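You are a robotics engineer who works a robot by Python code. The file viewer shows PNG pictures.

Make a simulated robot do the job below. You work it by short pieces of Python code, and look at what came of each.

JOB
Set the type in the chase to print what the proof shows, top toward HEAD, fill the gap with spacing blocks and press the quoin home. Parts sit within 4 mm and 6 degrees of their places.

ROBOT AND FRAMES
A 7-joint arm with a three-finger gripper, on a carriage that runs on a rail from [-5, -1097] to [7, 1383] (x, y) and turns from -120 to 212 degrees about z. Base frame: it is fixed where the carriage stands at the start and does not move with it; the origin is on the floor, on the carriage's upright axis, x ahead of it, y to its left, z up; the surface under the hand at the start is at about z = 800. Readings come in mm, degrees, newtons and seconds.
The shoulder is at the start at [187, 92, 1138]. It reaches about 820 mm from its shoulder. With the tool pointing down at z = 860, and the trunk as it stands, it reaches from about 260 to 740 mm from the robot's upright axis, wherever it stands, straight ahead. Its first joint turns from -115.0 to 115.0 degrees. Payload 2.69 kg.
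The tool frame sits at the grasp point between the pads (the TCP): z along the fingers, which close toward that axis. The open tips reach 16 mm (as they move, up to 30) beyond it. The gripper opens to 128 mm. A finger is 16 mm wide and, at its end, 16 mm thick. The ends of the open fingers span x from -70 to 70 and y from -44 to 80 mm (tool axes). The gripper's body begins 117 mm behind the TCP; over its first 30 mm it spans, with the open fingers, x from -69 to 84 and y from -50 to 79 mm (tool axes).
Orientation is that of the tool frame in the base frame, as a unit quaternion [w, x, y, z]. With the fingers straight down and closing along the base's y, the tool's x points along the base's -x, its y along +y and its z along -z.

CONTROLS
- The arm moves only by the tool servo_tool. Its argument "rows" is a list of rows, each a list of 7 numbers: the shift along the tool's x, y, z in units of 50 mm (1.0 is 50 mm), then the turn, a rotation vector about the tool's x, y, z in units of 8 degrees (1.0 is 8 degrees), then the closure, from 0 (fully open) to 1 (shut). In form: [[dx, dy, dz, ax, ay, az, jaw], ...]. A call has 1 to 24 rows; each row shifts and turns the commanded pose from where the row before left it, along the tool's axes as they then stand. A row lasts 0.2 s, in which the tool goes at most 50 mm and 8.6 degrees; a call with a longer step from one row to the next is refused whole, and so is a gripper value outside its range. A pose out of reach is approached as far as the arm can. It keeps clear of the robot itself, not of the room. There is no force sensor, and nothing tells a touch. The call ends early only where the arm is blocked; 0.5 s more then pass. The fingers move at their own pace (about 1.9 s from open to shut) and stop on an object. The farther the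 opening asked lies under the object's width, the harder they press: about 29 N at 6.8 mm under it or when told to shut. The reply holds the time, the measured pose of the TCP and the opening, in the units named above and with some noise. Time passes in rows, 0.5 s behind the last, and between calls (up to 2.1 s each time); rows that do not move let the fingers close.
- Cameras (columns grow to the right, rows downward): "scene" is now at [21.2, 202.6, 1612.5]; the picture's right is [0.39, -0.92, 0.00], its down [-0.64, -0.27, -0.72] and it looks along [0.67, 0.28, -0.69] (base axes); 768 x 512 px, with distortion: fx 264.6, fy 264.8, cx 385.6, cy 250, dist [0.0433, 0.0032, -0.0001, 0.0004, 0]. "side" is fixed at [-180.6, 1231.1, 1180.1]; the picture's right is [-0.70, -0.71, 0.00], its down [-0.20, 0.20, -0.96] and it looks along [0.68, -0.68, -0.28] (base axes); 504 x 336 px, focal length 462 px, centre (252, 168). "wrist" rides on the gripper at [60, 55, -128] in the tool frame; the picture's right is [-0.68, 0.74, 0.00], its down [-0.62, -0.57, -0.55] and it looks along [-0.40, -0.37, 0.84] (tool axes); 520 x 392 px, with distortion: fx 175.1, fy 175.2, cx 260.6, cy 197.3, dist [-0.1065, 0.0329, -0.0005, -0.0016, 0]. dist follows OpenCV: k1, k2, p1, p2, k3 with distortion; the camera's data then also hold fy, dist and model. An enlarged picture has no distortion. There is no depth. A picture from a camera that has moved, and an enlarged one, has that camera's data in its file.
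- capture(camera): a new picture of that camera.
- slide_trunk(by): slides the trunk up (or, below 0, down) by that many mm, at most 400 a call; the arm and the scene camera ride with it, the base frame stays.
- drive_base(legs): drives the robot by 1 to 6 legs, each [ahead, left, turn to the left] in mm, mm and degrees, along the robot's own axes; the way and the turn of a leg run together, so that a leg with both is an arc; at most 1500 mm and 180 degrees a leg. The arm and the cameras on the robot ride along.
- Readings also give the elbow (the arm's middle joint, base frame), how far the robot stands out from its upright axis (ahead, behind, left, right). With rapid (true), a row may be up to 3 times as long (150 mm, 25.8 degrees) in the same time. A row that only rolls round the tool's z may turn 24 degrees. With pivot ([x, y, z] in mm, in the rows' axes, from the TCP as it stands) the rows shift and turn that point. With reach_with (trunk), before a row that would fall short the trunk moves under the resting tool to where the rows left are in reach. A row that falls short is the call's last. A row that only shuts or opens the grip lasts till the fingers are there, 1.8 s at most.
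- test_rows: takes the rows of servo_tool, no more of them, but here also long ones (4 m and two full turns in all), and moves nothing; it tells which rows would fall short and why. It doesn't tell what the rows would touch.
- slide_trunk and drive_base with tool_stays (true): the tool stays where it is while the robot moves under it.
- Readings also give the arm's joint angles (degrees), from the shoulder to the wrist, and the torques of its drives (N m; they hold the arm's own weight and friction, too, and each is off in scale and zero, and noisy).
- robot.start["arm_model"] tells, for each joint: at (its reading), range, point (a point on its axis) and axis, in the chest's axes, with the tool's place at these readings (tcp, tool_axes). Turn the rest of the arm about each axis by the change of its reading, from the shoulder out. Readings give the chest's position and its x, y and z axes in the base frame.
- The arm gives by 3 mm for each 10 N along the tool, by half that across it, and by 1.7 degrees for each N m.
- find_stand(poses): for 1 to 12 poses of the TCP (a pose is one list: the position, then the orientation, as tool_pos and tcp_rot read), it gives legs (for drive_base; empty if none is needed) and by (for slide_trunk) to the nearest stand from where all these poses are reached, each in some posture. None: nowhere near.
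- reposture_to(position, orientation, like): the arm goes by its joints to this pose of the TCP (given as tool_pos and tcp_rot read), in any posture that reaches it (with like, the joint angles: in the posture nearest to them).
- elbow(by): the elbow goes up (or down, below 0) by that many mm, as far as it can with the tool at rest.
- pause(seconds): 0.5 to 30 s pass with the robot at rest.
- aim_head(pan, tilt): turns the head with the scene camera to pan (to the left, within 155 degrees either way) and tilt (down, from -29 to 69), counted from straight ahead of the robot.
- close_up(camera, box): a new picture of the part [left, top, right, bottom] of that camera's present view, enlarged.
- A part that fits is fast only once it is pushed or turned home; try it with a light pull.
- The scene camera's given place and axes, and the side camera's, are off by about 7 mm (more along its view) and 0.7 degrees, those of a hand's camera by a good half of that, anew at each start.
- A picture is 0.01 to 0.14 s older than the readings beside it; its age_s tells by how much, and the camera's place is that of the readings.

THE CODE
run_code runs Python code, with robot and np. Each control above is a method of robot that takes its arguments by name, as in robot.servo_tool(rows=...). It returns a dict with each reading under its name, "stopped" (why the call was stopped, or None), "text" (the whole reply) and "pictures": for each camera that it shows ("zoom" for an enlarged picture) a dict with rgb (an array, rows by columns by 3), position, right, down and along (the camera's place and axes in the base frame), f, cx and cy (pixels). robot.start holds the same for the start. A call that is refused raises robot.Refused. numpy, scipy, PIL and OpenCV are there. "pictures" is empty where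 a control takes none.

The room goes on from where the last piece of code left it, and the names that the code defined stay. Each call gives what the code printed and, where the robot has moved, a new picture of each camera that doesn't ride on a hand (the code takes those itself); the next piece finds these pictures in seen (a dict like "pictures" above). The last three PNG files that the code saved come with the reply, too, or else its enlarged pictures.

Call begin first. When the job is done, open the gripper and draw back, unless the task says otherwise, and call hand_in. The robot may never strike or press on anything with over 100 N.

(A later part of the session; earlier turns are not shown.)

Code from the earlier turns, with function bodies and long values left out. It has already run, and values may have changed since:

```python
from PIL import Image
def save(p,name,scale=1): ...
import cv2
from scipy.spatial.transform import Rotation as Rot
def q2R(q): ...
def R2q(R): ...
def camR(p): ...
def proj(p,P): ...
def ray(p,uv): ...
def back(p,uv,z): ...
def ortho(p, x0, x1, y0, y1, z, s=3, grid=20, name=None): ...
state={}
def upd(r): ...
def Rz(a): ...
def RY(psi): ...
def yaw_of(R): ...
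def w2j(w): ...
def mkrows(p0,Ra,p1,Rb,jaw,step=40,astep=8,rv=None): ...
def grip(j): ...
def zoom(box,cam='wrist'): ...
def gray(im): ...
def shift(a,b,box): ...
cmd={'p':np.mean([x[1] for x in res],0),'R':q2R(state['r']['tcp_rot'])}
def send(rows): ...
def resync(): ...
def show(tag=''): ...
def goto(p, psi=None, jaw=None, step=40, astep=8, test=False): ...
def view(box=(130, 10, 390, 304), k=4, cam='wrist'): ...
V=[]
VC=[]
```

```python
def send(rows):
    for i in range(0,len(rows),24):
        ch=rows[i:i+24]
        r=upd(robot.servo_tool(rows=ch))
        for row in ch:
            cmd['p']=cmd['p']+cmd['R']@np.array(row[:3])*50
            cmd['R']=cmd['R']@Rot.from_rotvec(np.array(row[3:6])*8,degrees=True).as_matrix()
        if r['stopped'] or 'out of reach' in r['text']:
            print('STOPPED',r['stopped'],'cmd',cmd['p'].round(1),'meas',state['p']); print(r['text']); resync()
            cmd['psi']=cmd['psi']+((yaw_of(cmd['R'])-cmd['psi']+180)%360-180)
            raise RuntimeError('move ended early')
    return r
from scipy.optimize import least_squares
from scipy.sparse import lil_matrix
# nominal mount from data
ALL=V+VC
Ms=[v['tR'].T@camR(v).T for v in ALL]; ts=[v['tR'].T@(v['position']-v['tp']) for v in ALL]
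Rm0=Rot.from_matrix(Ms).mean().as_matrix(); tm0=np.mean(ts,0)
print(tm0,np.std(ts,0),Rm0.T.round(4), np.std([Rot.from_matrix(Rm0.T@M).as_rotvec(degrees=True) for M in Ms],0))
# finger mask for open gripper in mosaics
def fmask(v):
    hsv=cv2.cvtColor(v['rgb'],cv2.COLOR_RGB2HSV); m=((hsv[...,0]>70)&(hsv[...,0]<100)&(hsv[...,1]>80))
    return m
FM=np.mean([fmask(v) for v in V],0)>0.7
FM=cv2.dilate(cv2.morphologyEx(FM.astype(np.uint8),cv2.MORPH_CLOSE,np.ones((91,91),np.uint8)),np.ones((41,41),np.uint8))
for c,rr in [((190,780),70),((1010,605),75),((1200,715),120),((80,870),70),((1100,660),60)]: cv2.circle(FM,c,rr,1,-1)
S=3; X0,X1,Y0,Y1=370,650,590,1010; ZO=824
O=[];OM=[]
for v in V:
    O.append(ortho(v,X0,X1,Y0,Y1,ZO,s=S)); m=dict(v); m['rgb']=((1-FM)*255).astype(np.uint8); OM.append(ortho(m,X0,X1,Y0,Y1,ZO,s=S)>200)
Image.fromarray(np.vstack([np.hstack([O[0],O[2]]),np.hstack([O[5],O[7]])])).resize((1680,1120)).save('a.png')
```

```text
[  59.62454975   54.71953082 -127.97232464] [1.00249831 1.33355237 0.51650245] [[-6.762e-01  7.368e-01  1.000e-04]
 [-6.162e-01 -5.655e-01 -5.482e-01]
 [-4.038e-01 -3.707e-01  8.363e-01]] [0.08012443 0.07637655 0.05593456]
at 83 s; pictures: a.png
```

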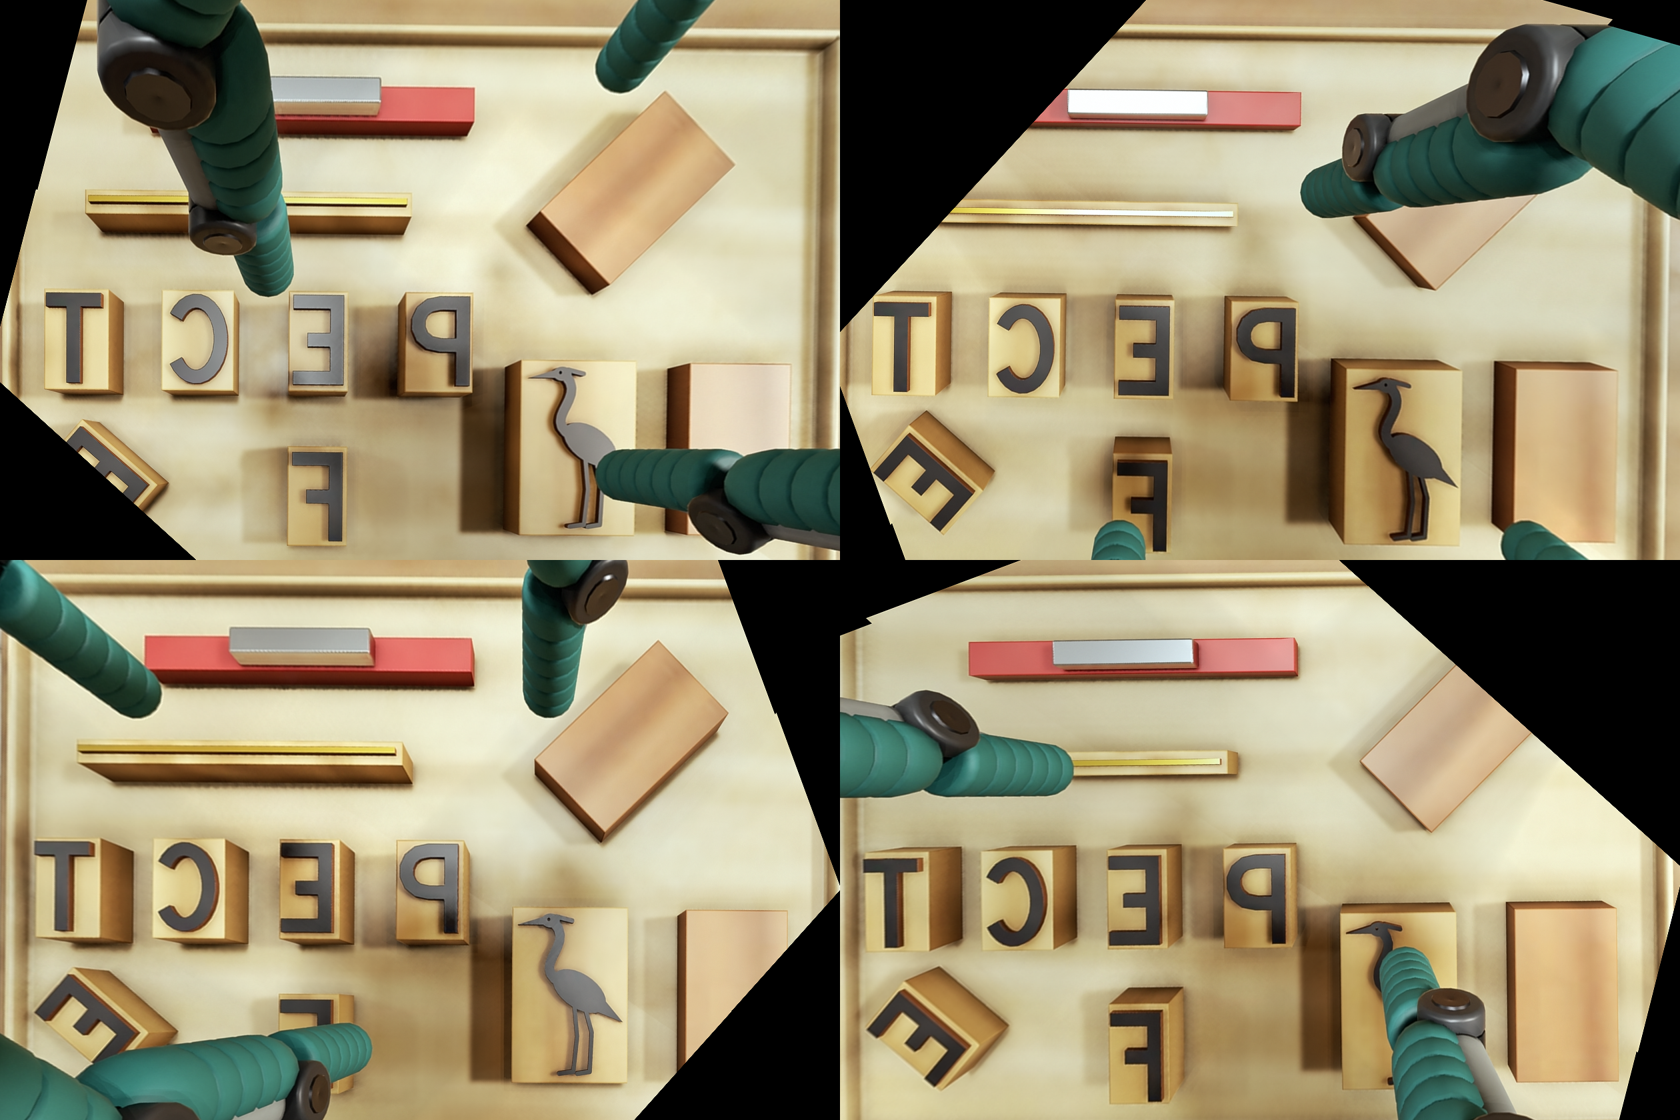

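```python
def feat(im):
    f=im.astype(np.float32); s=(f[...,0]-f[...,2])/(f[...,0]+f[...,2]+10)
    return cv2.GaussianBlur(np.clip(s,0.02,0.14),(0,0),0.8)
F=[feat(o) for o in O]
def o2w(c,r): return np.array([X1-(r+.5)/S,Y1-(c+.5)/S,ZO])
tracks=[]
for ref in [0,5,2]:
    m=cv2.erode(OM[ref].astype(np.uint8),np.ones((41,41),np.uint8))
    gl=cv2.dilate(((F[ref]<0.05)&(gray(O[ref])<170)).astype(np.uint8),np.ones((7,7),np.uint8)); m=m*gl; m[:360]=0
    pts=cv2.goodFeaturesToTrack(F[ref],60,0.05,25,mask=m,blockSize=9).reshape(-1,2).astype(int)
    for c,r_ in pts:
        h=20; sr=32
        if r_-h<0 or c-h<0 or r_+h+1>F[0].shape[0]: continue
        T=F[ref][r_-h:r_+h+1,c-h:c+h+1]; tr={ref:proj(V[ref],o2w(c,r_))}
        for k in range(len(V)):
            if k==ref: continue
            a,b=max(0,r_-h-sr),max(0,c-h-sr); Wd=F[k][a:r_+h+sr+1,b:c+h+sr+1]
            mm=cv2.matchTemplate(Wd,T,cv2.TM_CCOEFF_NORMED); iy,ix=np.unravel_index(mm.argmax(),mm.shape)
            if mm.max()<0.9 or iy in(0,mm.shape[0]-1) or ix in (0,mm.shape[1]-1): continue
            rr,cc=a+iy+h,b+ix+h
            if not OM[k][rr-h:rr+h+1,cc-h:cc+h+1].all(): continue
            sub=lambda l,c_,r: 0.5*(l-r)/(l-2*c_+r)
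            tr[k]=proj(V[k],o2w(cc+sub(*mm[iy,ix-1:ix+2]),rr+sub(*mm[iy-1:iy+2,ix])))
        if len(tr)>=4: tracks.append((o2w(c,r_),tr))
print(len(tracks),[sum(k in t[1] for t in tracks) for k in range(len(V))])
tm0=np.array([60,55,-128.])
def toolpose(v):
    # average of the two noisy readings
    p1=v['tp']; R1=v['tR']; R2=camR(v).T@Rm0.T; R=Rot.from_matrix([R1,R2]).mean().as_matrix(); p2=v['position']-R@tm0
    return (p1+p2)/2,R
def mkcam(v,mount,d=np.zeros(6)):
    p,R=v.setdefault('pose0',toolpose(v)) if 'pose0' not in v else v['pose0']
    R=Rot.from_rotvec(d[3:],degrees=True).as_matrix()@R; p=p+d[:3]
    C=R@Rm0@Rot.from_rotvec(mount[3:],degrees=True).as_matrix()
    return dict(position=p+R@(tm0+mount[:3]),right=C[:,0],down=C[:,1],along=C[:,2],f=v['f'],cx=v['cx'],cy=v['cy'],rgb=v['rgb'],tp=p,tR=R)
nv=len(V); obs=[(k,i,uv) for i,(P,tr) in enumerate(tracks) for k,uv in tr.items()]
byv=[(np.array([o[1] for o in obs if o[0]==k]),np.array([o[2] for o in obs if o[0]==k])) for k in range(nv)]
def resid(x):
    mount=x[:6]; D=x[6:6+6*nv].reshape(nv,6); z=x[6+6*nv]; P=x[7+6*nv:].reshape(-1,2); P=np.c_[P,np.full(len(P),z)]
    out=[]
    for k in range(nv):
        if len(byv[k][0]): out.append(((proj(mkcam(V[k],mount,D[k]),P[byv[k][0]])-byv[k][1])/0.7).ravel())
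    out.append((D/[.7,.7,.7,.15,.15,.15]).ravel()); out.append(mount/[4,4,4,.5,.5,.5])
    return np.concatenate(out)
x0=np.r_[np.zeros(6+6*nv),ZO,np.array([t[0][:2] for t in tracks]).ravel()]
sol=least_squares(resid,x0,loss='soft_l1',x_scale='jac',max_nfev=60)
mount=sol.x[:6]; DV=sol.x[6:6+6*nv].reshape(nv,6); print('mount',mount.round(2),'z',sol.x[6+6*nv]); print(DV.round(2)); print(np.median(np.abs(sol.fun))*0.7)
C=np.linalg.inv(sol.jac.T@sol.jac); print(np.sqrt(np.diag(C))[[0,1,2,3,4,5,6+6*nv]].round(2))
```

```text
80 [68, 44, 50, 38, 46, 58, 59, 43, 44, 35, 47]
mount [-2.54  5.69 -0.14 -0.05 -0.09 -0.2 ] z 827.91564833722
[[ 0.04 -0.02 -0.21  0.    0.48  0.08]
 [ 0.65 -0.77 -0.43  0.02 -0.05  0.73]
 [-0.72  0.63  0.4  -0.06 -0.38  0.42]
 [ 0.07  0.14  0.47 -0.06  0.05  0.99]
 [-0.06  0.24 -0.29 -0.03 -0.01 -0.69]
 [-0.05 -0.45  0.12 -0.03 -0.03 -0.06]
 [-0.96 -0.54  0.36  0.16  0.03 -0.34]
 [ 0.17  0.21 -0.37  0.01 -0.04 -1.17]
 [ 0.29  0.1  -0.38  0.02  0.   -0.1 ]
 [ 0.3   0.29  0.03 -0.08 -0.01  0.23]
 [-0.12 -0.05  0.33 -0.03  0.07 -0.07]]
0.27433417848490643
[0.47 0.48 3.99 0.07 0.17 0.24 4.12]
at 83 s; pictures: none, as the robot has not moved
```

```python
goto([460,400,930],0)
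GV={}
for wd in [128,100,77,60,45,30,15,0]:
    grip(w2j(wd)); GV[wd]=view(box=(150,115,360,265),k=4); print(wd,state['w'],GV[wd]['rgb'].shape)
grip(0)
Image.fromarray(np.vstack([np.hstack([GV[k]['rgb'] for k in (128,77)]),np.hstack([GV[k]['rgb'] for k in (45,0)])])).save('a.png')
```

```text
128 128.0 (738, 1007, 3)
100 99.9 (738, 1007, 3)
77 76.9 (738, 1007, 3)
60 60.1 (738, 1007, 3)
45 44.6 (738, 1007, 3)
30 30.1 (738, 1007, 3)
15 14.8 (738, 1007, 3)
0 2.3 (738, 1007, 3)
at 92 s; pictures: scene, side
```

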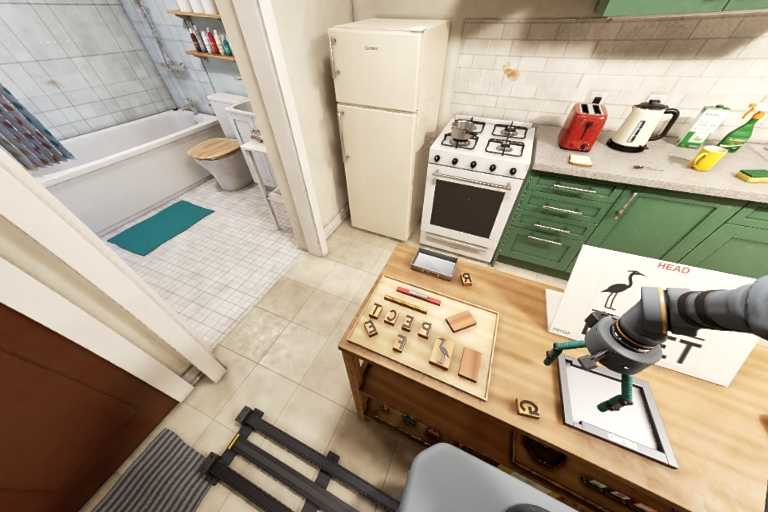

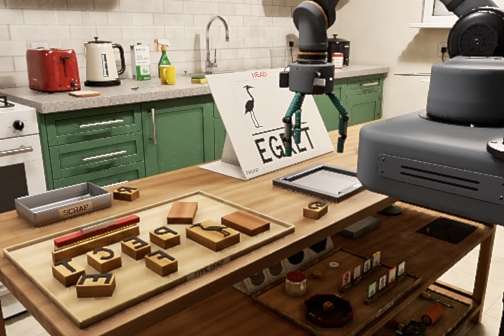

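```python
def toolcam(v,mount):
    C=Rm0@Rot.from_rotvec(mount[3:],degrees=True).as_matrix()
    return dict(position=tm0+mount[:3],right=C[:,0],down=C[:,1],along=C[:,2],f=v['f'],cx=v['cx'],cy=v['cy'],rgb=v['rgb'])
FA=np.radians([90,210,330])
def fcent(w): return np.c_[np.cos(FA),np.sin(FA)]*(w/2+8)
def fin_hull(cam,c,zt,rho=8,L=20):
    a=np.linspace(0,2*np.pi,90,endpoint=False); ring=np.c_[c[0]+rho*np.cos(a),c[1]+rho*np.sin(a)]
    return proj(cam,np.r_[np.c_[ring,np.full(90,zt)],np.c_[ring,np.full(90,zt-L)]])
zt0={128:16,100:24,77:28,60:30,45:30,30:30,15:28,0:26.5}
def drawfing(mount,zt,keys):
    out=[]
    for k in keys:
        v=GV[k]; im=v['rgb'].copy(); cam=toolcam(v,mount)
        for c in fcent(v['w']):
            H=cv2.convexHull(fin_hull(cam,c,zt[k]).astype(np.float32)); cv2.polylines(im,[((H-.5)*16).astype(np.int32)],True,(255,0,0),1,cv2.LINE_AA,4)
        out.append(im[50:650,100:900])
    Image.fromarray(np.vstack([np.hstack(out[:2]),np.hstack(out[2:])])).save('a.png')
drawfing(mount,zt0,[128,77,45,0])
```

```text
at 92 s; pictures: a.png
```

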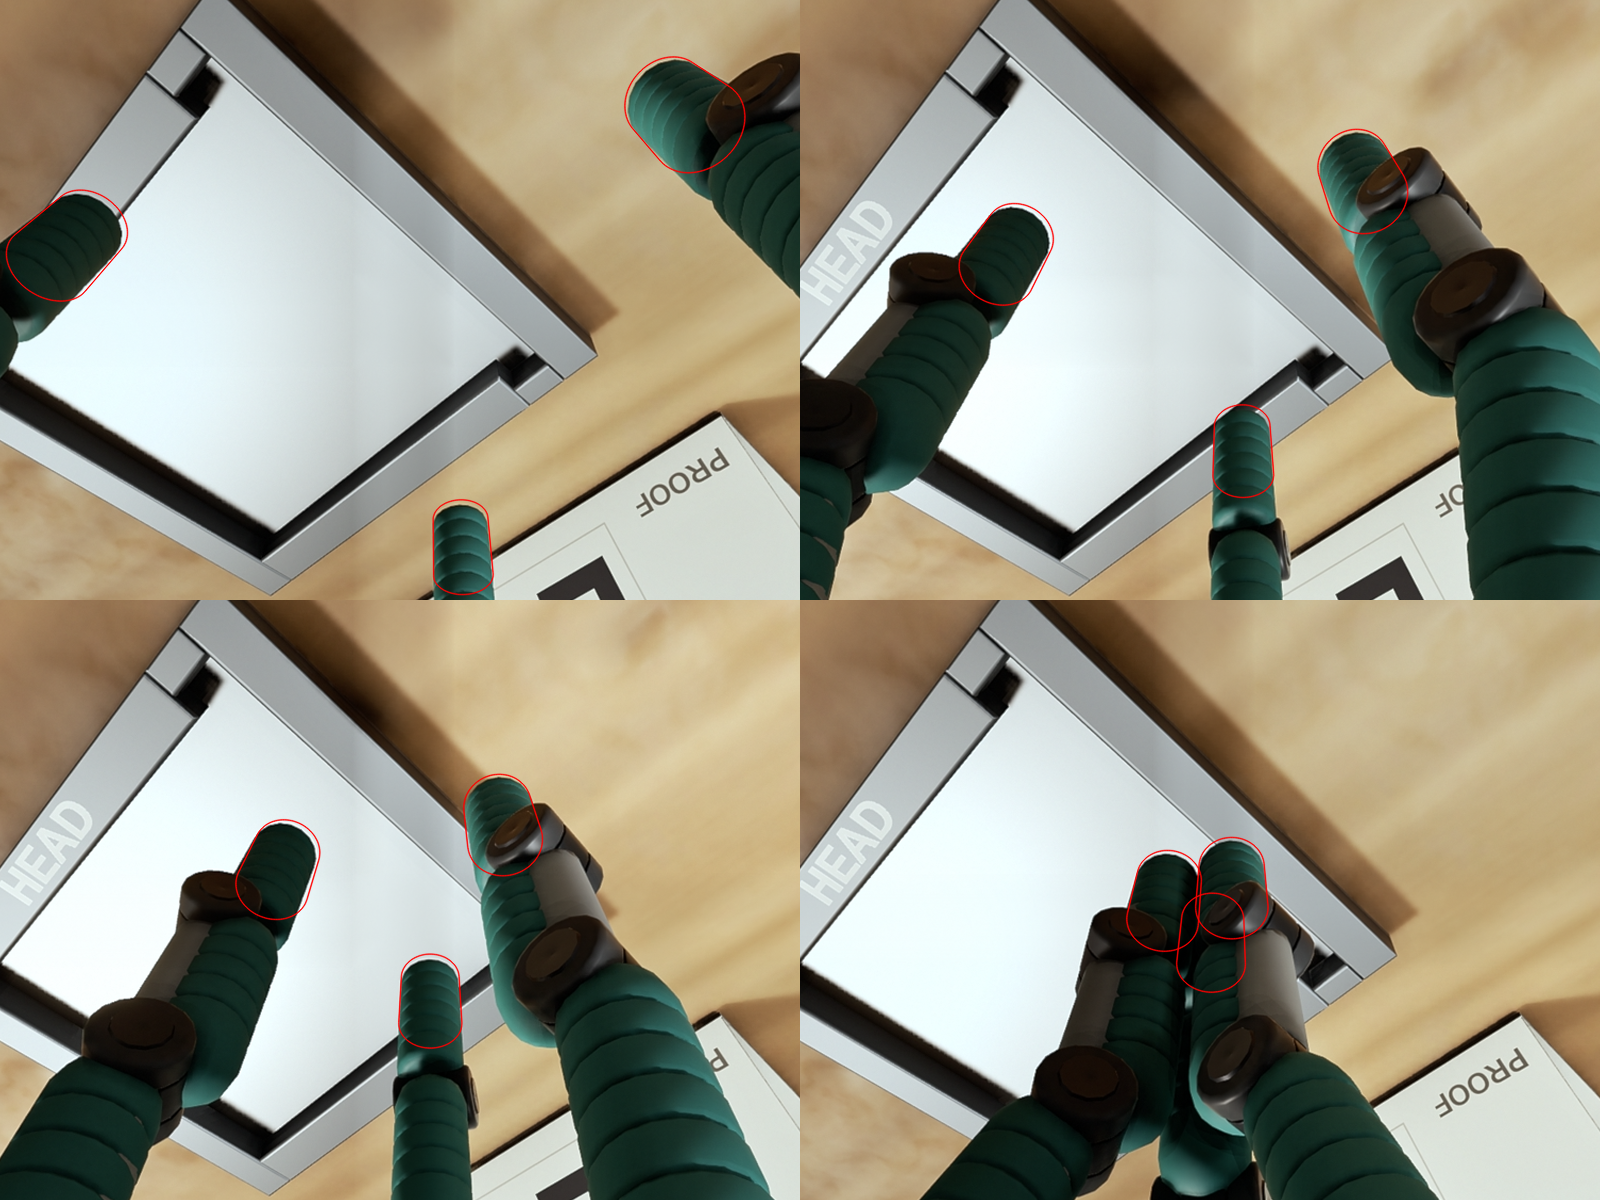

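```python
def greenmask(im):
    f=im.astype(int); return (f[...,1]>f[...,0]+6)&(f[...,0]<0.72*f[...,1]+2)
def fin_pts(cam,c,zt,fil=1.5,rho=8,L=20):
    a=np.linspace(0,2*np.pi,60,endpoint=False); out=[]
    for rr,zz in [(rho-fil,zt),(rho-fil*0.29,zt-fil*0.29),(rho,zt-fil),(rho,zt-L)]:
        out.append(np.c_[c[0]+rr*np.cos(a),c[1]+rr*np.sin(a),np.full(60,zz)])
    return proj(cam,np.vstack(out))
ang=np.linspace(0,2*np.pi,72,endpoint=False); DIRS=np.c_[np.cos(ang),np.sin(ang)]
FP=[]
for k in [128,100,77,60,45,30,15]:
    v=GV[k]; cam=toolcam(v,mount); m=greenmask(v['rgb']).astype(np.uint8); m=cv2.morphologyEx(m,cv2.MORPH_CLOSE,np.ones((5,5),np.uint8))
    cs=np.vstack([c.reshape(-1,2) for c in cv2.findContours(m,cv2.RETR_EXTERNAL,cv2.CHAIN_APPROX_NONE)[0] if len(c)>100])+.5
    for fi,c in enumerate(fcent(v['w'])):
        if k<40 and fi==1: continue
        tip=proj(cam,[*c,zt0[k]-1]); up=proj(cam,[*c,zt0[k]-11])-tip; 
        H=fin_pts(cam,c,zt0[k]-1); sd=(cs@DIRS.T-(H@DIRS.T).max(0)).max(1)
        sel=(np.abs(sd)<5)&(((cs-tip)@up)<0.6*up@up)
        FP.append((k,fi,cs[sel][::6]))
keys=[128,100,77,60,45,30,15]
def rf(mount,zt):
    out=[]
    for k,fi,cs in FP:
        v=GV[k]; H=fin_pts(toolcam(v,mount),fcent(v['w'])[fi],zt[keys.index(k)])
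        out.append((cs@DIRS.T-(H@DIRS.T).max(0)).max(1)+0.5)
    return np.concatenate(out)
def resid(x):
    mount=x[:6]; zt=x[6:13]; D=x[13:13+6*nv].reshape(nv,6); z=x[13+6*nv]; P=x[14+6*nv:].reshape(-1,2); P=np.c_[P,np.full(len(P),z)]
    out=[]
    for k in range(nv):
        out.append(((proj(mkcam(V[k],mount,D[k]),P[byv[k][0]])-byv[k][1])/0.7).ravel())
    out.append((D/[.7,.7,.7,.25,.25,.8]).ravel()); out.append(mount/[4,4,4,.5,.5,.5]); out.append(rf(mount,zt)/2); out.append([(zt[0]-16)/0.3])
    return np.concatenate(out)
x0=np.r_[mount,[zt0[k] for k in keys],sol.x[6:]]
sol2=least_squares(resid,x0,loss='soft_l1',x_scale='jac',max_nfev=25)
mount=sol2.x[:6]; ZT=sol2.x[6:13]; DV=sol2.x[13:13+6*nv].reshape(nv,6); print('mount',mount.round(2),'zt',ZT.round(2),'z',sol2.x[13+6*nv]); print(DV.round(2)); print(np.std(rf(mount,ZT)))
```

```text
mount [-2.26  5.84  1.28 -0.08 -0.02 -0.27] zt [15.99 24.58 28.09 29.62 29.9  29.56 28.61] z 826.0921626256669
[[ 0.05 -0.14 -0.25 -0.01  0.56  0.06]
 [ 0.43 -0.82 -0.43  0.03 -0.06  0.72]
 [-0.99  0.72  0.44 -0.05 -0.44  0.41]
 [ 0.1   0.3   0.51 -0.06  0.07  0.99]
 [-0.07  0.19 -0.28 -0.09  0.   -0.73]
 [-0.02 -0.47  0.14 -0.09 -0.06 -0.09]
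 [-0.83 -0.5   0.32  0.14  0.03 -0.36]
 [ 0.12  0.34 -0.43  0.02 -0.1  -1.2 ]
 [ 0.28  0.22 -0.48 -0.03  0.   -0.13]
 [ 0.3   0.02  0.08 -0.14 -0.01  0.2 ]
 [ 0.02 -0.04  0.37 -0.04  0.14 -0.09]]
1.092602151076649
at 92 s; pictures: none, as the robot has not moved
```

```python
def tipz(w): return float(np.interp(w,[2.5,15,30,45,60,77,100,128],[27.2,28.6,29.6,29.9,29.6,28.1,24.6,16]))
CV=[mkcam(V[k],mount,DV[k]) for k in range(nv)]
def tri(obs):
    A=np.zeros((3,3));b=np.zeros(3)
    for c,uv in obs:
        d=ray(c,uv)[0]; M=np.eye(3)-np.outer(d,d); A+=M; b+=M@c['position']
    P=np.linalg.solve(A,b); return P,[np.linalg.norm(proj(c,P)-uv).round(1) for c,uv in obs]
cl={'bird fl':{0:(545,762),2:(724,798),5:(573,564),7:(770,604)},'bird fr':{0:(444,850),2:(811,890),5:(427,400),7:(931,476)},'bird nl':{0:(342,570),2:(563,918),5:(802,335),7:(920,791)},'bird nr':{0:(241,691),2:(654,996),5:(657,100)},
'bird fl bot':{0:(549,740),2:(720,778)},'bird nl bot':{0:(358,559),2:(566,892)},'bird fr bot':{2:(808,866),7:(914,471)},
'spA fl':{0:(399,888),2:(850,931),5:(336,296),7:(1023,392)},'spA fr':{0:(331,950),2:(914,994),5:(146,85),7:(1211,226)},'spA nl':{2:(697,1013),7:(1146,623)},'spA fl bot':{0:(411,868),2:(847,912),5:(355,302),7:(1003,391)},
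'spB 1':{0:(539,891),5:(378,533),7:(818,387)},'spB 2':{0:(662,897),5:(401,692),7:(637,375)},'spB 3':{0:(652,1045),5:(145,675)},'spB 4':{0:(545,1040),5:(88,511)},
'rule fr':{0:(803,819),2:(815,515),5:(529,827),7:(469,536)},'rule nr':{0:(783,800),2:(786,541),5:(546,808),7:(496,564)},'rule fl':{0:(1248,504),5:(785,1043)},'rule nl':{0:(1234,472),5:(797,1032)},'rule nr bot':{0:(779,780),5:(557,789),7:(507,553)},
'q fr':{0:(816,942),2:(1035,461),5:(376,848),7:(377,262)},'q nr':{0:(794,919),2:(984,502),5:(397,824),7:(433,323)},'q fl':{5:(654,1057),7:(102,682)},'q nr bot':{0:(790,905),2:(973,498),5:(410,812),7:(441,325)},
'h fr':{0:(915,890),2:(954,307),5:(470,927),7:(274,422)},'h nr':{0:(898,865),2:(915,343),5:(485,913),7:(309,457)},'h fl':{2:(795,15),5:(588,1015),7:(159,596)},'h nl':{2:(755,65),5:(603,1003),7:(195,620)},
'E1 fl':{0:(864,612),2:(556,474),5:(726,857),7:(471,764)},'E1 fr':{0:(793,670),2:(627,549),5:(678,808),7:(520,721)},'E1 nr':{0:(696,550),2:(520,651),5:(777,737),7:(615,809)},'E1 nl':{0:(772,483),2:(450,587),5:(827,784),7:(566,849)},
'T fl':{0:(1265,287),2:(160,4)},'T fr':{0:(1140,387),2:(277,172),5:(846,973),7:(335,902)},'T nr':{0:(1064,206),2:(188,322),5:(934,925),7:(428,962)},'T nl':{0:(1195,83),2:(63,202),5:(981,967),7:(388,999)},
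}
PT={}
for n,o in cl.items():
    P,e=tri([(CV[k],np.array(uv,float)) for k,uv in o.items()]); PT[n]=P; print(n,P.round(1),e)
CC=[mkcam(v,mount) for v in VC]
cc={'o nl':{1:(674,150),4:(783,970)},'o nr':{1:(243,746),2:(598,14),4:(1024,384)},'o fr':{1:(634,1021),2:(200,642),4:(285,176)},'o fl':{2:(669,989),4:(327,892)},
'i fr':{1:(629,975),2:(285,636),4:(374,292)},'i nr':{2:(599,182),4:(928,441)},'i nl':{1:(633,358),4:(763,896)},'i fl':{1:(944,732),2:(643,917),4:(378,825)},'s nl':{1:(654,260),4:(776,935)},'s fl':{2:(657,953),4:(352,861)},
'floor fl':{1:(934,717),2:(644,896),4:(394,805)},'floor fr':{1:(641,944),2:(327,645)}}
for n,o in cc.items():
    P,e=tri([(CC[k],np.array(uv,float)) for k,uv in o.items()]); PT[n]=P; print(n,P.round(1),e)
```

```text
bird fl [472.6 754.1 820.6] [np.float64(0.4), np.float64(3.0), np.float64(2.2), np.float64(5.1)]
bird fr [471.2 697.2 821.9] [np.float64(0.6), np.float64(0.6), np.float64(1.0), np.float64(0.5)]
bird nl [384.6 755.3 822. ] [np.float64(1.9), np.float64(1.6), np.float64(0.3), np.float64(3.1)]
bird nr [384.2 697.4 823. ] [np.float64(1.2), np.float64(0.9), np.float64(0.9)]
bird fl bot [471.  753.4 802.4] [np.float64(0.6), np.float64(0.5)]
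bird nl bot [383.5 754.6 801.5] [np.float64(3.1), np.float64(2.3)]
bird fr bot [472.4 697.5 806.2] [np.float64(2.1), np.float64(3.0)]
spA fl [470.8 667.  819.8] [np.float64(0.2), np.float64(0.5), np.float64(0.4), np.float64(0.7)]
spA fr [471. 615. 818.] [np.float64(1.4), np.float64(0.4), np.float64(2.5), np.float64(2.2)]
spA nl [380.1 664.2 807.8] [np.float64(4.0), np.float64(5.7)]
spA fl bot [471.3 666.5 805.1] [np.float64(1.7), np.float64(2.5), np.float64(0.6), np.float64(1.2)]
spB 1 [510.8 708.  818.7] [np.float64(0.2), np.float64(0.8), np.float64(0.6)]
spB 2 [547.5 743.5 818.3] [np.float64(0.9), np.float64(1.5), np.float64(0.8)]
spB 3 [609.8 680.2 817.6] [np.float64(0.1), np.float64(0.2)]
spB 4 [571.9 645.  818.8] [np.float64(0.1), np.float64(0.2)]
rule fr [553.8 809.8 821.9] [np.float64(1.9), np.float64(0.7), np.float64(1.0), np.float64(2.2)]
rule nr [542.8 809.3 821.1] [np.float64(0.4), np.float64(0.9), np.float64(2.8), np.float64(2.8)]
rule fl [551.1 969.7 827.1] [np.float64(3.6), np.float64(2.2)]
rule nl [544.1 972.5 821.5] [np.float64(0.2), np.float64(0.1)]
rule nr bot [542.6 809.9 804.3] [np.float64(1.3), np.float64(1.1), np.float64(0.8)]
q fr [611.6 776.4 815.8] [np.float64(0.6), np.float64(1.3), np.float64(0.4), np.float64(1.0)]
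q nr [594.9 776.2 815.5] [np.float64(1.9), np.float64(1.0), np.float64(3.4), np.float64(5.3)]
q fl [612.5 944.9 815.4] [np.float64(0.1), np.float64(0.2)]
q nr bot [594.9 776.6 805.3] [np.float64(0.3), np.float64(2.3), np.float64(0.7), np.float64(2.0)]
h fr [609.1 825.6 824.2] [np.float64(1.4), np.float64(3.1), np.float64(1.2), np.float64(2.1)]
h nr [598.1 826.  822.1] [np.float64(4.0), np.float64(2.0), np.float64(3.4), np.float64(3.5)]
h fl [609.1 895.5 824.2] [np.float64(1.6), np.float64(0.9), np.float64(0.6)]
h nl [598.2 895.  823.5] [np.float64(1.0), np.float64(0.6), np.float64(1.1)]
E1 fl [504.4 869.7 824. ] [np.float64(1.4), np.float64(2.2), np.float64(1.1), np.float64(1.9)]
E1 fr [504.4 841.7 824.4] [np.float64(1.4), np.float64(3.6), np.float64(2.6), np.float64(4.1)]
E1 nr [456.8 842.4 825. ] [np.float64(7.7), np.float64(2.2), np.float64(5.4), np.float64(2.1)]
E1 nl [456.1 870.5 823.6] [np.float64(0.9), np.float64(0.9), np.float64(1.1), np.float64(1.0)]
T fl [505.5 992.1 822.4] [np.float64(1.6), np.float64(2.1)]
T fr [503.4 957.3 825.4] [np.float64(6.4), np.float64(10.2), np.float64(8.6), np.float64(4.0)]
T nr [458.  959.  823.1] [np.float64(13.3), np.float64(3.4), np.float64(9.6), np.float64(1.5)]
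T nl [456.8 991.4 823.6] [np.float64(4.1), np.float64(0.9), np.float64(2.4), np.float64(0.7)]
o nl [377.9 396.5 815.8] [np.float64(3.3), np.float64(1.7)]
o nr [387.1 180.8 814. ] [np.float64(4.6), np.float64(6.2), np.float64(1.5)]
o fr [579.6 190.2 814.8] [np.float64(1.9), np.float64(2.4), np.float64(1.6)]
o fl [571.6 410.4 810.2] [np.float64(0.4), np.float64(0.4)]
i fr [558.7 207.  813. ] [np.float64(2.3), np.float64(3.5), np.float64(2.3)]
i nr [404.8 199.3 810.8] [np.float64(0.7), np.float64(0.5)]
i nl [399.8 361.4 815.5] [np.float64(4.6), np.float64(2.9)]
i fl [550.6 369.1 814.9] [np.float64(2.3), np.float64(2.9), np.float64(1.6)]
s nl [388.4 379.  816. ] [np.float64(7.1), np.float64(4.0)]
s fl [561.7 391.6 809.8] [np.float64(0.7), np.float64(0.8)]
floor fl [550.8 369.5 799.4] [np.float64(4.9), np.float64(2.7), np.float64(3.5)]
floor fr [555.4 217.5 804. ] [np.float64(0.8), np.float64(1.0)]
at 92 s; pictures: none, as the robot has not moved
```

```python
from scipy.ndimage import map_coordinates
def prep(cam):
    if 'lab' not in cam:
        im=cam['rgb']; lab=cv2.cvtColor(im,cv2.COLOR_RGB2LAB).astype(np.float32); lab[...,1:]*=1.5
        cam['lab']=cv2.GaussianBlur(lab,(0,0),0.7)
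        f=im.astype(np.float32); s=(f[...,0]-f[...,2])/(f[...,0]+f[...,2]+10)
        cam['glyph']=cv2.dilate(((s<0.06)&(f.mean(-1)<175)).astype(np.uint8),np.ones((5,5),np.uint8))
        g=cv2.morphologyEx(greenmask(im).astype(np.uint8),cv2.MORPH_OPEN,np.ones((5,5),np.uint8))
        cam['occ']=cv2.dilate((g|(im.max(-1)==0)).astype(np.uint8),np.ones((9,9),np.uint8))
    return cam
def seg_samples(segs,ds=2.0,trim=1.5):
    idx=[];ts=[]
    for i,(a,b) in enumerate(segs):
        L=np.linalg.norm(b-a); n=max(2,int((L-2*trim)/ds)); t=(trim+(L-2*trim)*(np.arange(n)+.5)/n)/L
        idx+= [i]*n; ts+=list(t)
    return np.array(idx),np.array(ts)
def seg_pts(segs,idx,ts):
    segs=np.asarray(segs); return segs[idx,0]*(1-ts[:,None])+segs[idx,1]*ts[:,None]
def ray_hits_box(o,P,B,shr=0.6):
    # B=(centre3,R,half3); True where the ray o->P passes through the box before P
    c,R,h=B; oo=(o-c)@R; d=(P-o)@R; h=np.asarray(h)-shr
    with np.errstate(divide='ignore',invalid='ignore'):
        t1=(-h-oo)/d; t2=(h-oo)/d
    tn=np.minimum(t1,t2).max(1); tf=np.maximum(t1,t2).min(1)
    return (tn<tf)&(tn<1)&(tf>0)
def find_edges(cam,segs,rng,noglyph=False,boxes=(),ds=2.0,thr=2.0,extra=None):
    prep(cam); segs=np.asarray(segs); idx,ts=seg_samples(segs,ds); P=seg_pts(segs,idx,ts)
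    ok=np.ones(len(P),bool)
    for B in boxes: ok&=~ray_hits_box(cam['position'],P,B)
    uv=proj(cam,P); t=proj(cam,seg_pts(segs,idx,ts+1e-3))-uv; t/=np.linalg.norm(t,axis=1)[:,None]; n=np.c_[-t[:,1],t[:,0]]
    H,W=cam['occ'].shape
    ok&=(uv[:,0]>rng+4)&(uv[:,0]<W-rng-4)&(uv[:,1]>rng+4)&(uv[:,1]<H-rng-4)&((P-cam['position'])@cam['along']>20)
    idx,ts,uv,t,n=idx[ok],ts[ok],uv[ok],t[ok],n[ok]
    if not len(idx): return idx,ts,uv,n
    s=np.arange(-rng-1,rng+1.01,0.5)
    Q=uv[:,None,None,:]+n[:,None,None,:]*s[None,:,None,None]+t[:,None,None,:]*np.arange(-2,2.1,1)[None,None,:,None]-.5
    pr=np.stack([map_coordinates(cam['lab'][...,c],[Q[...,1],Q[...,0]],order=1).mean(2) for c in range(3)],-1)
    g=np.linalg.norm(pr[:,2:]-pr[:,:-2],axis=-1); sm=s[1:-1]
    qi=np.round(Q[:,1:-1,2]).astype(int); occ=cam['occ'][qi[...,1],qi[...,0]]>0
    if extra is not None: occ|=extra[qi[...,1],qi[...,0]]>0
    bad=occ.any(1)
    pk=np.zeros_like(g,bool); pk[:,1:-1]=(g[:,1:-1]>=g[:,:-2])&(g[:,1:-1]>g[:,2:])&(g[:,1:-1]>thr)
    if noglyph: pk&=~(cam['glyph'][qi[...,1],qi[...,0]]>0)
    sc=np.where(pk,np.sqrt(g)*np.exp(-0.5*(sm/(0.7*rng))**2),0); j=sc.argmax(1); good=(sc.max(1)>0)&~bad
    j=np.clip(j,1,g.shape[1]-2); r=np.arange(len(j)); l,c,rr=g[r,j-1],g[r,j],g[r,j+1]
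    off=sm[j]+0.5*np.clip(0.5*(l-rr)/np.minimum(l-2*c+rr,-1e-6),-1,1)
    return idx[good],ts[good],(uv+n*off[:,None])[good],n[good]
def edge_res(cam,segs,E):
    idx,ts,uv,n=E
    if not len(idx): return np.zeros(0)
    return ((proj(cam,seg_pts(segs,idx,ts))-uv)*n).sum(1)
def box_segs(c,R,L,W,H,sides=True):
    # c = centre of the bottom face
    q=np.array([[1,1],[1,-1],[-1,-1],[-1,1]])*[L/2,W/2]
    T=np.c_[q,np.full(4,H)]@R.T+c; B=np.c_[q,np.zeros(4)]@R.T+c
    s=[(T[i],T[(i+1)%4]) for i in range(4)]
    if sides: s+=[(B[i],B[(i+1)%4]) for i in range(4)]+[(B[i],T[i]) for i in range(4)]
    return np.array(s)
def box_of(c,R,L,W,H): return (np.asarray(c)+R@np.array([0,0,H/2]),R,np.array([L,W,H])/2)
def draw(cam,segs,im=None,col=(255,0,0),E=None):
    if im is None: im=cam['rgb'].copy()
    for a,b in segs:
        u=((proj(cam,np.array([a,b]))-.5)*16).astype(int); cv2.line(im,tuple(map(int,u[0])),tuple(map(int,u[1])),col,1,cv2.LINE_AA,4)
    if E is not None:
        for u in E[2]: cv2.circle(im,(int(u[0]),int(u[1])),1,(0,0,255),-1)
    return im
# x,y,yaw,L,W,ztop
P0={'bird':[427.8,726,0,88,58,822.5],'spA':[427,641,0,88,52,818.4],'spB':[560,694,-45.5,88,52,818.4],'rule':[548.5,891,90,162,12,822.5],'quoin':[603.3,860.5,90,168,17,815.5],
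'E1':[480.4,856,0,48,28,823.3],'T':[481,975,0,48,33,823.3],'C':[480.5,914.5,0,48,36,823.3],'P':[480.5,796,0,48,33,823.3],'F':[403,856.5,0,48,28,823.3]}
im=draw(CV[10],[])
for n,p in P0.items(): draw(CV[10],box_segs([p[0],p[1],804],Rz(p[2]),p[3],p[4],p[5]-804,False),im)
Image.fromarray(im[:1100,200:]).save('a.png')
ortho(CV[8],360,520,880,1020,823.3,s=5,grid=10,name='b.png');
```

```text
at 92 s; pictures: a.png, b.png
```

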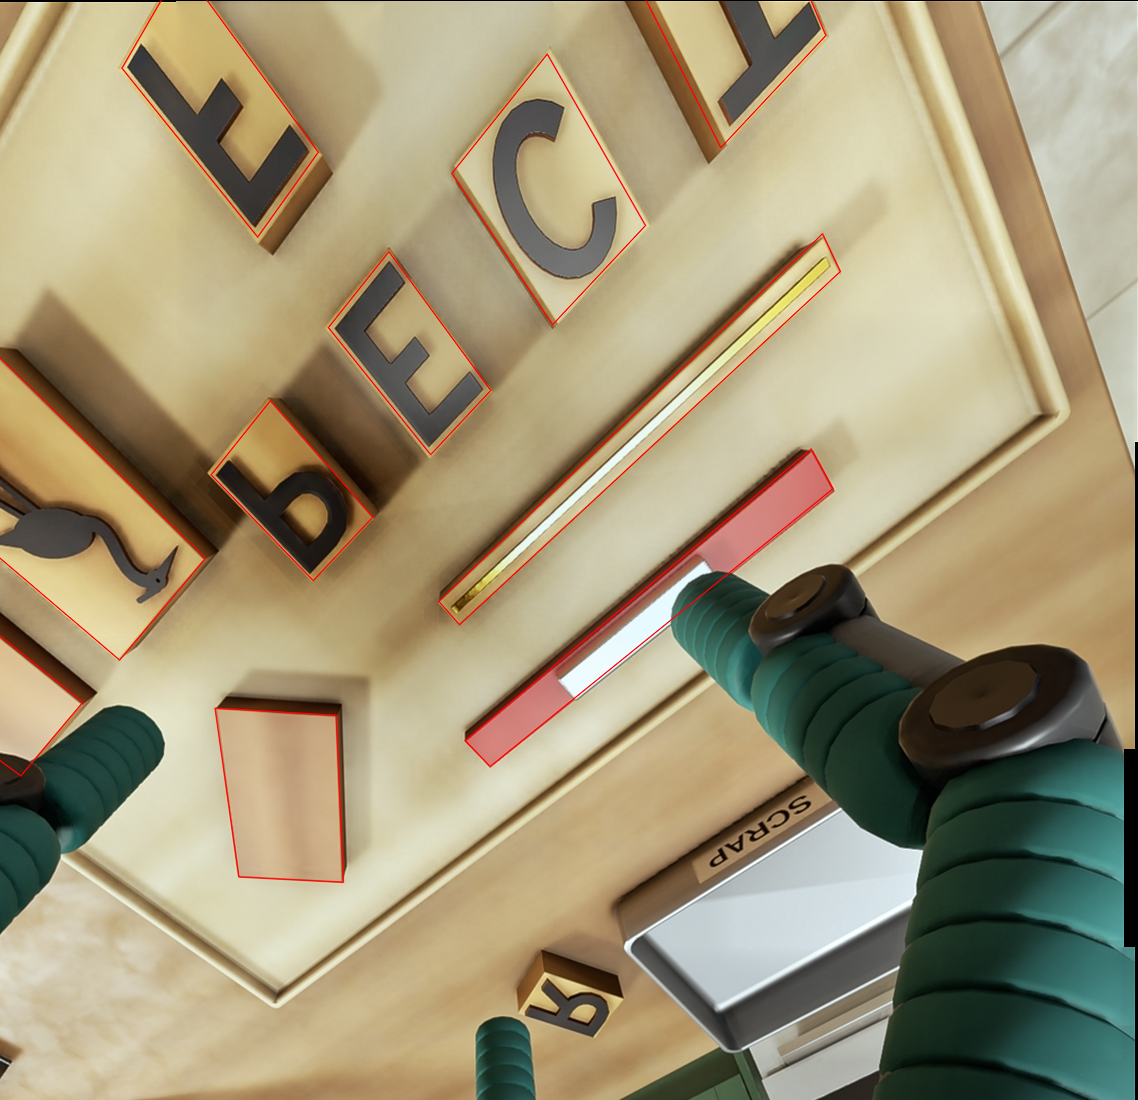

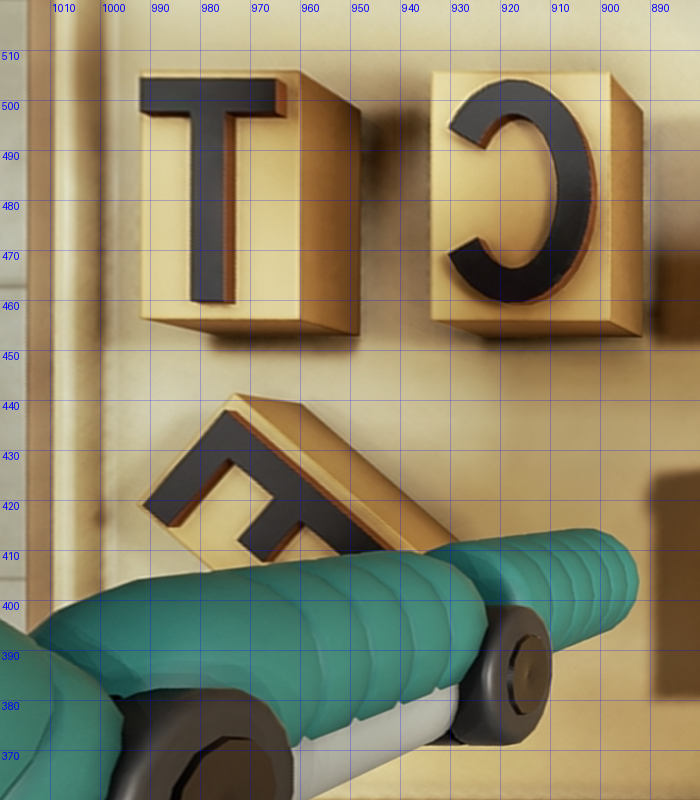

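```python
P0['E2']=[412.5,962.5,47,49.5,28,823]
for n in ['E1','T','C','P','F']: P0[n][3]=49.5; P0[n][0]+=0.3
P0['T'][4]=32;P0['T'][1]=975.7
names=list(P0); 
CVp=[prep(mkcam(V[k],mount,DV[k])) for k in range(nv)]
def recam(base,v,d):
    c=mkcam(v,mount,d); 
    for k in('lab','glyph','occ'): c[k]=base[k]
    return c
def unpack(x): return x[0],x[1:1+6*len(names)].reshape(-1,6),x[1+6*len(names):].reshape(nv,6)
x=np.r_[804,np.array([P0[n] for n in names],float).ravel(),DV.ravel()]
def segs_of(zb,p): return box_segs([p[0],p[1],zb],Rz(p[2]),p[3],p[4],p[5]-zb)
for rng in [7,4,3]:
    zb,PP,D=unpack(x); cams=[recam(CVp[k],V[k],D[k]) for k in range(nv)]
    boxes=[box_of([p[0],p[1],zb],Rz(p[2]),p[3],p[4],p[5]-zb) for p in PP]+[box_of([603.5,860.5,815],Rz(90),72,13,10)]
    EE=[[find_edges(c,segs_of(zb,p),rng,noglyph=True,boxes=boxes,ds=3,extra=FM) for p in PP] for c in cams]
    def f(x):
        zb,PP,D=unpack(x); out=[]; SG=[segs_of(zb,p) for p in PP]
        for k in range(nv):
            c=mkcam(V[k],mount,D[k])
            for i in range(len(PP)): out.append(edge_res(c,SG[i],EE[k][i]))
        out.append(((D-DV)/[.1,.1,.1,.03,.03,.03]).ravel())
        return np.concatenate(out)
    s=least_squares(f,x,loss='cauchy',x_scale='jac',max_nfev=8); x=s.x; print(rng,len(s.fun),np.median(np.abs(s.fun)))
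zb,PP,D=unpack(x); print('zb',zb.round(2))
for n,p in zip(names,PP): print(n,p.round(2))
print((D-DV).round(2))
PARTS={n:p.copy() for n,p in zip(names,PP)}
im=cams[0]['rgb'].copy()
for i,p in enumerate(PP): draw(cams[0],segs_of(zb,p),im,E=EE[0][i])
Image.fromarray(im[:1100,200:]).save('a.png')
```

```text
7 10807 0.3827578342800534
4 10813 0.3019397129628182
3 10766 0.2842968531460509
zb 804.03
bird [ 4.2778e+02  7.2593e+02 -2.8000e-01  8.7640e+01  5.7730e+01  8.2323e+02]
spA [ 4.2749e+02  6.4098e+02 -2.6000e-01  8.7740e+01  5.1440e+01  8.1916e+02]
spB [559.89 694.31 -45.95  87.72  51.67 819.58]
rule [548.48 890.49  89.77 161.62  11.18 823.56]
quoin [602.81 860.08  89.75 167.27  17.5  817.83]
E1 [ 4.8049e+02  8.5575e+02 -2.6000e-01  4.9380e+01  2.9550e+01  8.2291e+02]
T [ 4.8109e+02  9.7579e+02 -2.1000e-01  4.9600e+01  3.1490e+01  8.2318e+02]
C [ 4.8077e+02  9.1584e+02 -2.3000e-01  4.9440e+01  3.5680e+01  8.2309e+02]
P [ 4.8027e+02  7.9577e+02 -2.4000e-01  4.9600e+01  3.3610e+01  8.2370e+02]
F [ 4.0348e+02  8.5610e+02 -2.9000e-01  4.9750e+01  2.9460e+01  8.2326e+02]
E2 [413.7  963.52  48.8   49.11  29.48 823.35]
[[ 0.06  0.3   0.02 -0.14 -0.05 -0.04]
 [ 0.22 -0.02 -0.23 -0.   -0.01  0.01]
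 [ 0.63 -0.33 -0.37  0.13  0.32 -0.03]
 [-0.62 -0.02 -0.32  0.02 -0.33  0.01]
 [-0.38  0.01  0.21  0.01 -0.16 -0.01]
 [-0.21  0.07  0.   -0.03 -0.05 -0.  ]
 [-0.3   0.07 -0.22  0.01 -0.13  0.01]
 [ 0.06 -0.17  0.09 -0.02 -0.01  0.05]
 [-0.11 -0.03  0.05 -0.01 -0.1   0.03]
 [ 0.01 -0.14  0.    0.11  0.01 -0.02]
 [-0.01 -0.01 -0.35 -0.03 -0.02 -0.01]]
at 92 s; pictures: a.png
```

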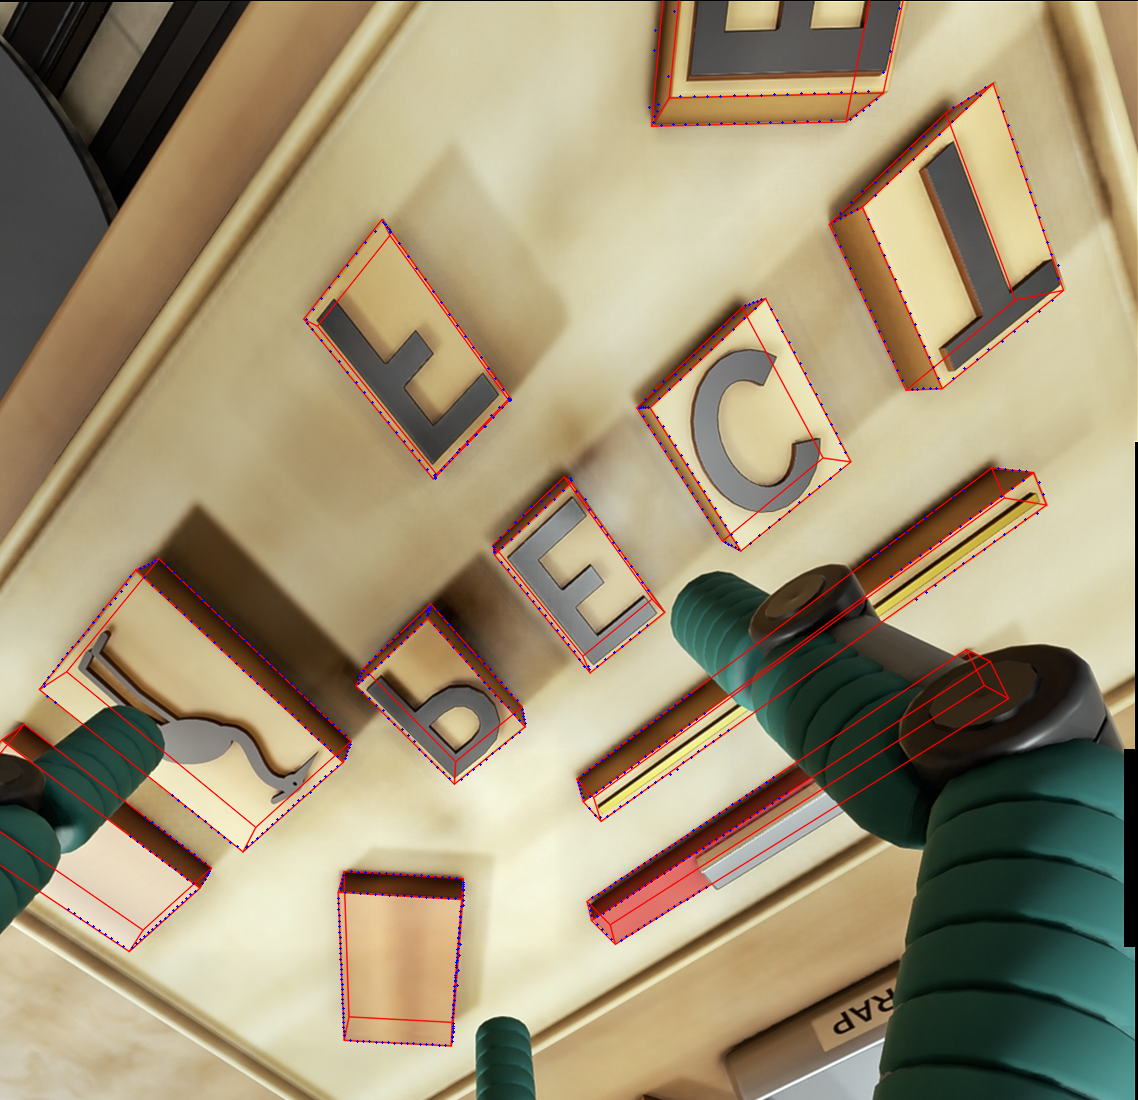

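```python
np.set_printoptions(suppress=True,precision=2,linewidth=160)
# chase: x,y,yaw (origin = inner corner head/right), A (inner along u), B (form width v), Sw (slot width), e (slot overhang), wu, wr, wl (walls), ztop, zfloor
def ch2w(c,P):
    P=np.asarray(P,float); return P@Rz(c[2]).T+[c[0],c[1],0]
def chase_segs(c,floor=True,inner=True):
    x,y,yaw,A,B,Sw,e,wu,wr,wl,zt,zf=c
    I=[(0,0),(A,0),(A,B),(A+e,B),(A+e,B+Sw),(-e,B+Sw),(-e,B),(0,B)]
    Oo=[(-wu,-wr),(A+wu,-wr),(A+wu,B+Sw+wl),(-wu,B+Sw+wl)]
    s=[[(*Oo[i],zt),(*Oo[(i+1)%4],zt)] for i in range(4)]
    if inner: s+=[[(*I[i],zt),(*I[(i+1)%8],zt)] for i in range(8)]
    if floor: s+=[[(*I[i],zf),(*I[(i+1)%8],zf)] for i in range(8)]
    return ch2w(c,np.array(s))
def chase_boxes(c):
    x,y,yaw,A,B,Sw,e,wu,wr,wl,zt,zf=c; out=[]
    for u0,u1,v0,v1 in [(-wu,0,0,B),(A,A+wu,0,B),(-wu,A+wu,-wr,0),(-wu,A+wu,B+Sw,B+Sw+wl),(-wu,-e,B,B+Sw),(A+e,A+wu,B,B+Sw)]:
        out.append((ch2w(c,[(u0+u1)/2,(v0+v1)/2,(zt+790)/2]),Rz(yaw),np.array([u1-u0,v1-v0,zt-790])/2))
    return out
CH=np.array([405.5,200,2.4,153,163,18,9,20,18,18,814.5,803.5])
CVs=[VC[1],VC[2],VC[3],VC[4],GV[128]]
Cb=[prep(mkcam(v,mount)) for v in CVs]
ims=[]
for c in Cb[:4]: ims.append(draw(c,chase_segs(CH))[:1100,150:1150])
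Image.fromarray(np.vstack([np.hstack(ims[:2]),np.hstack(ims[2:])])).resize((1500,1650),Image.LANCZOS).save('a.png')
```

```text
at 92 s; pictures: a.png
```

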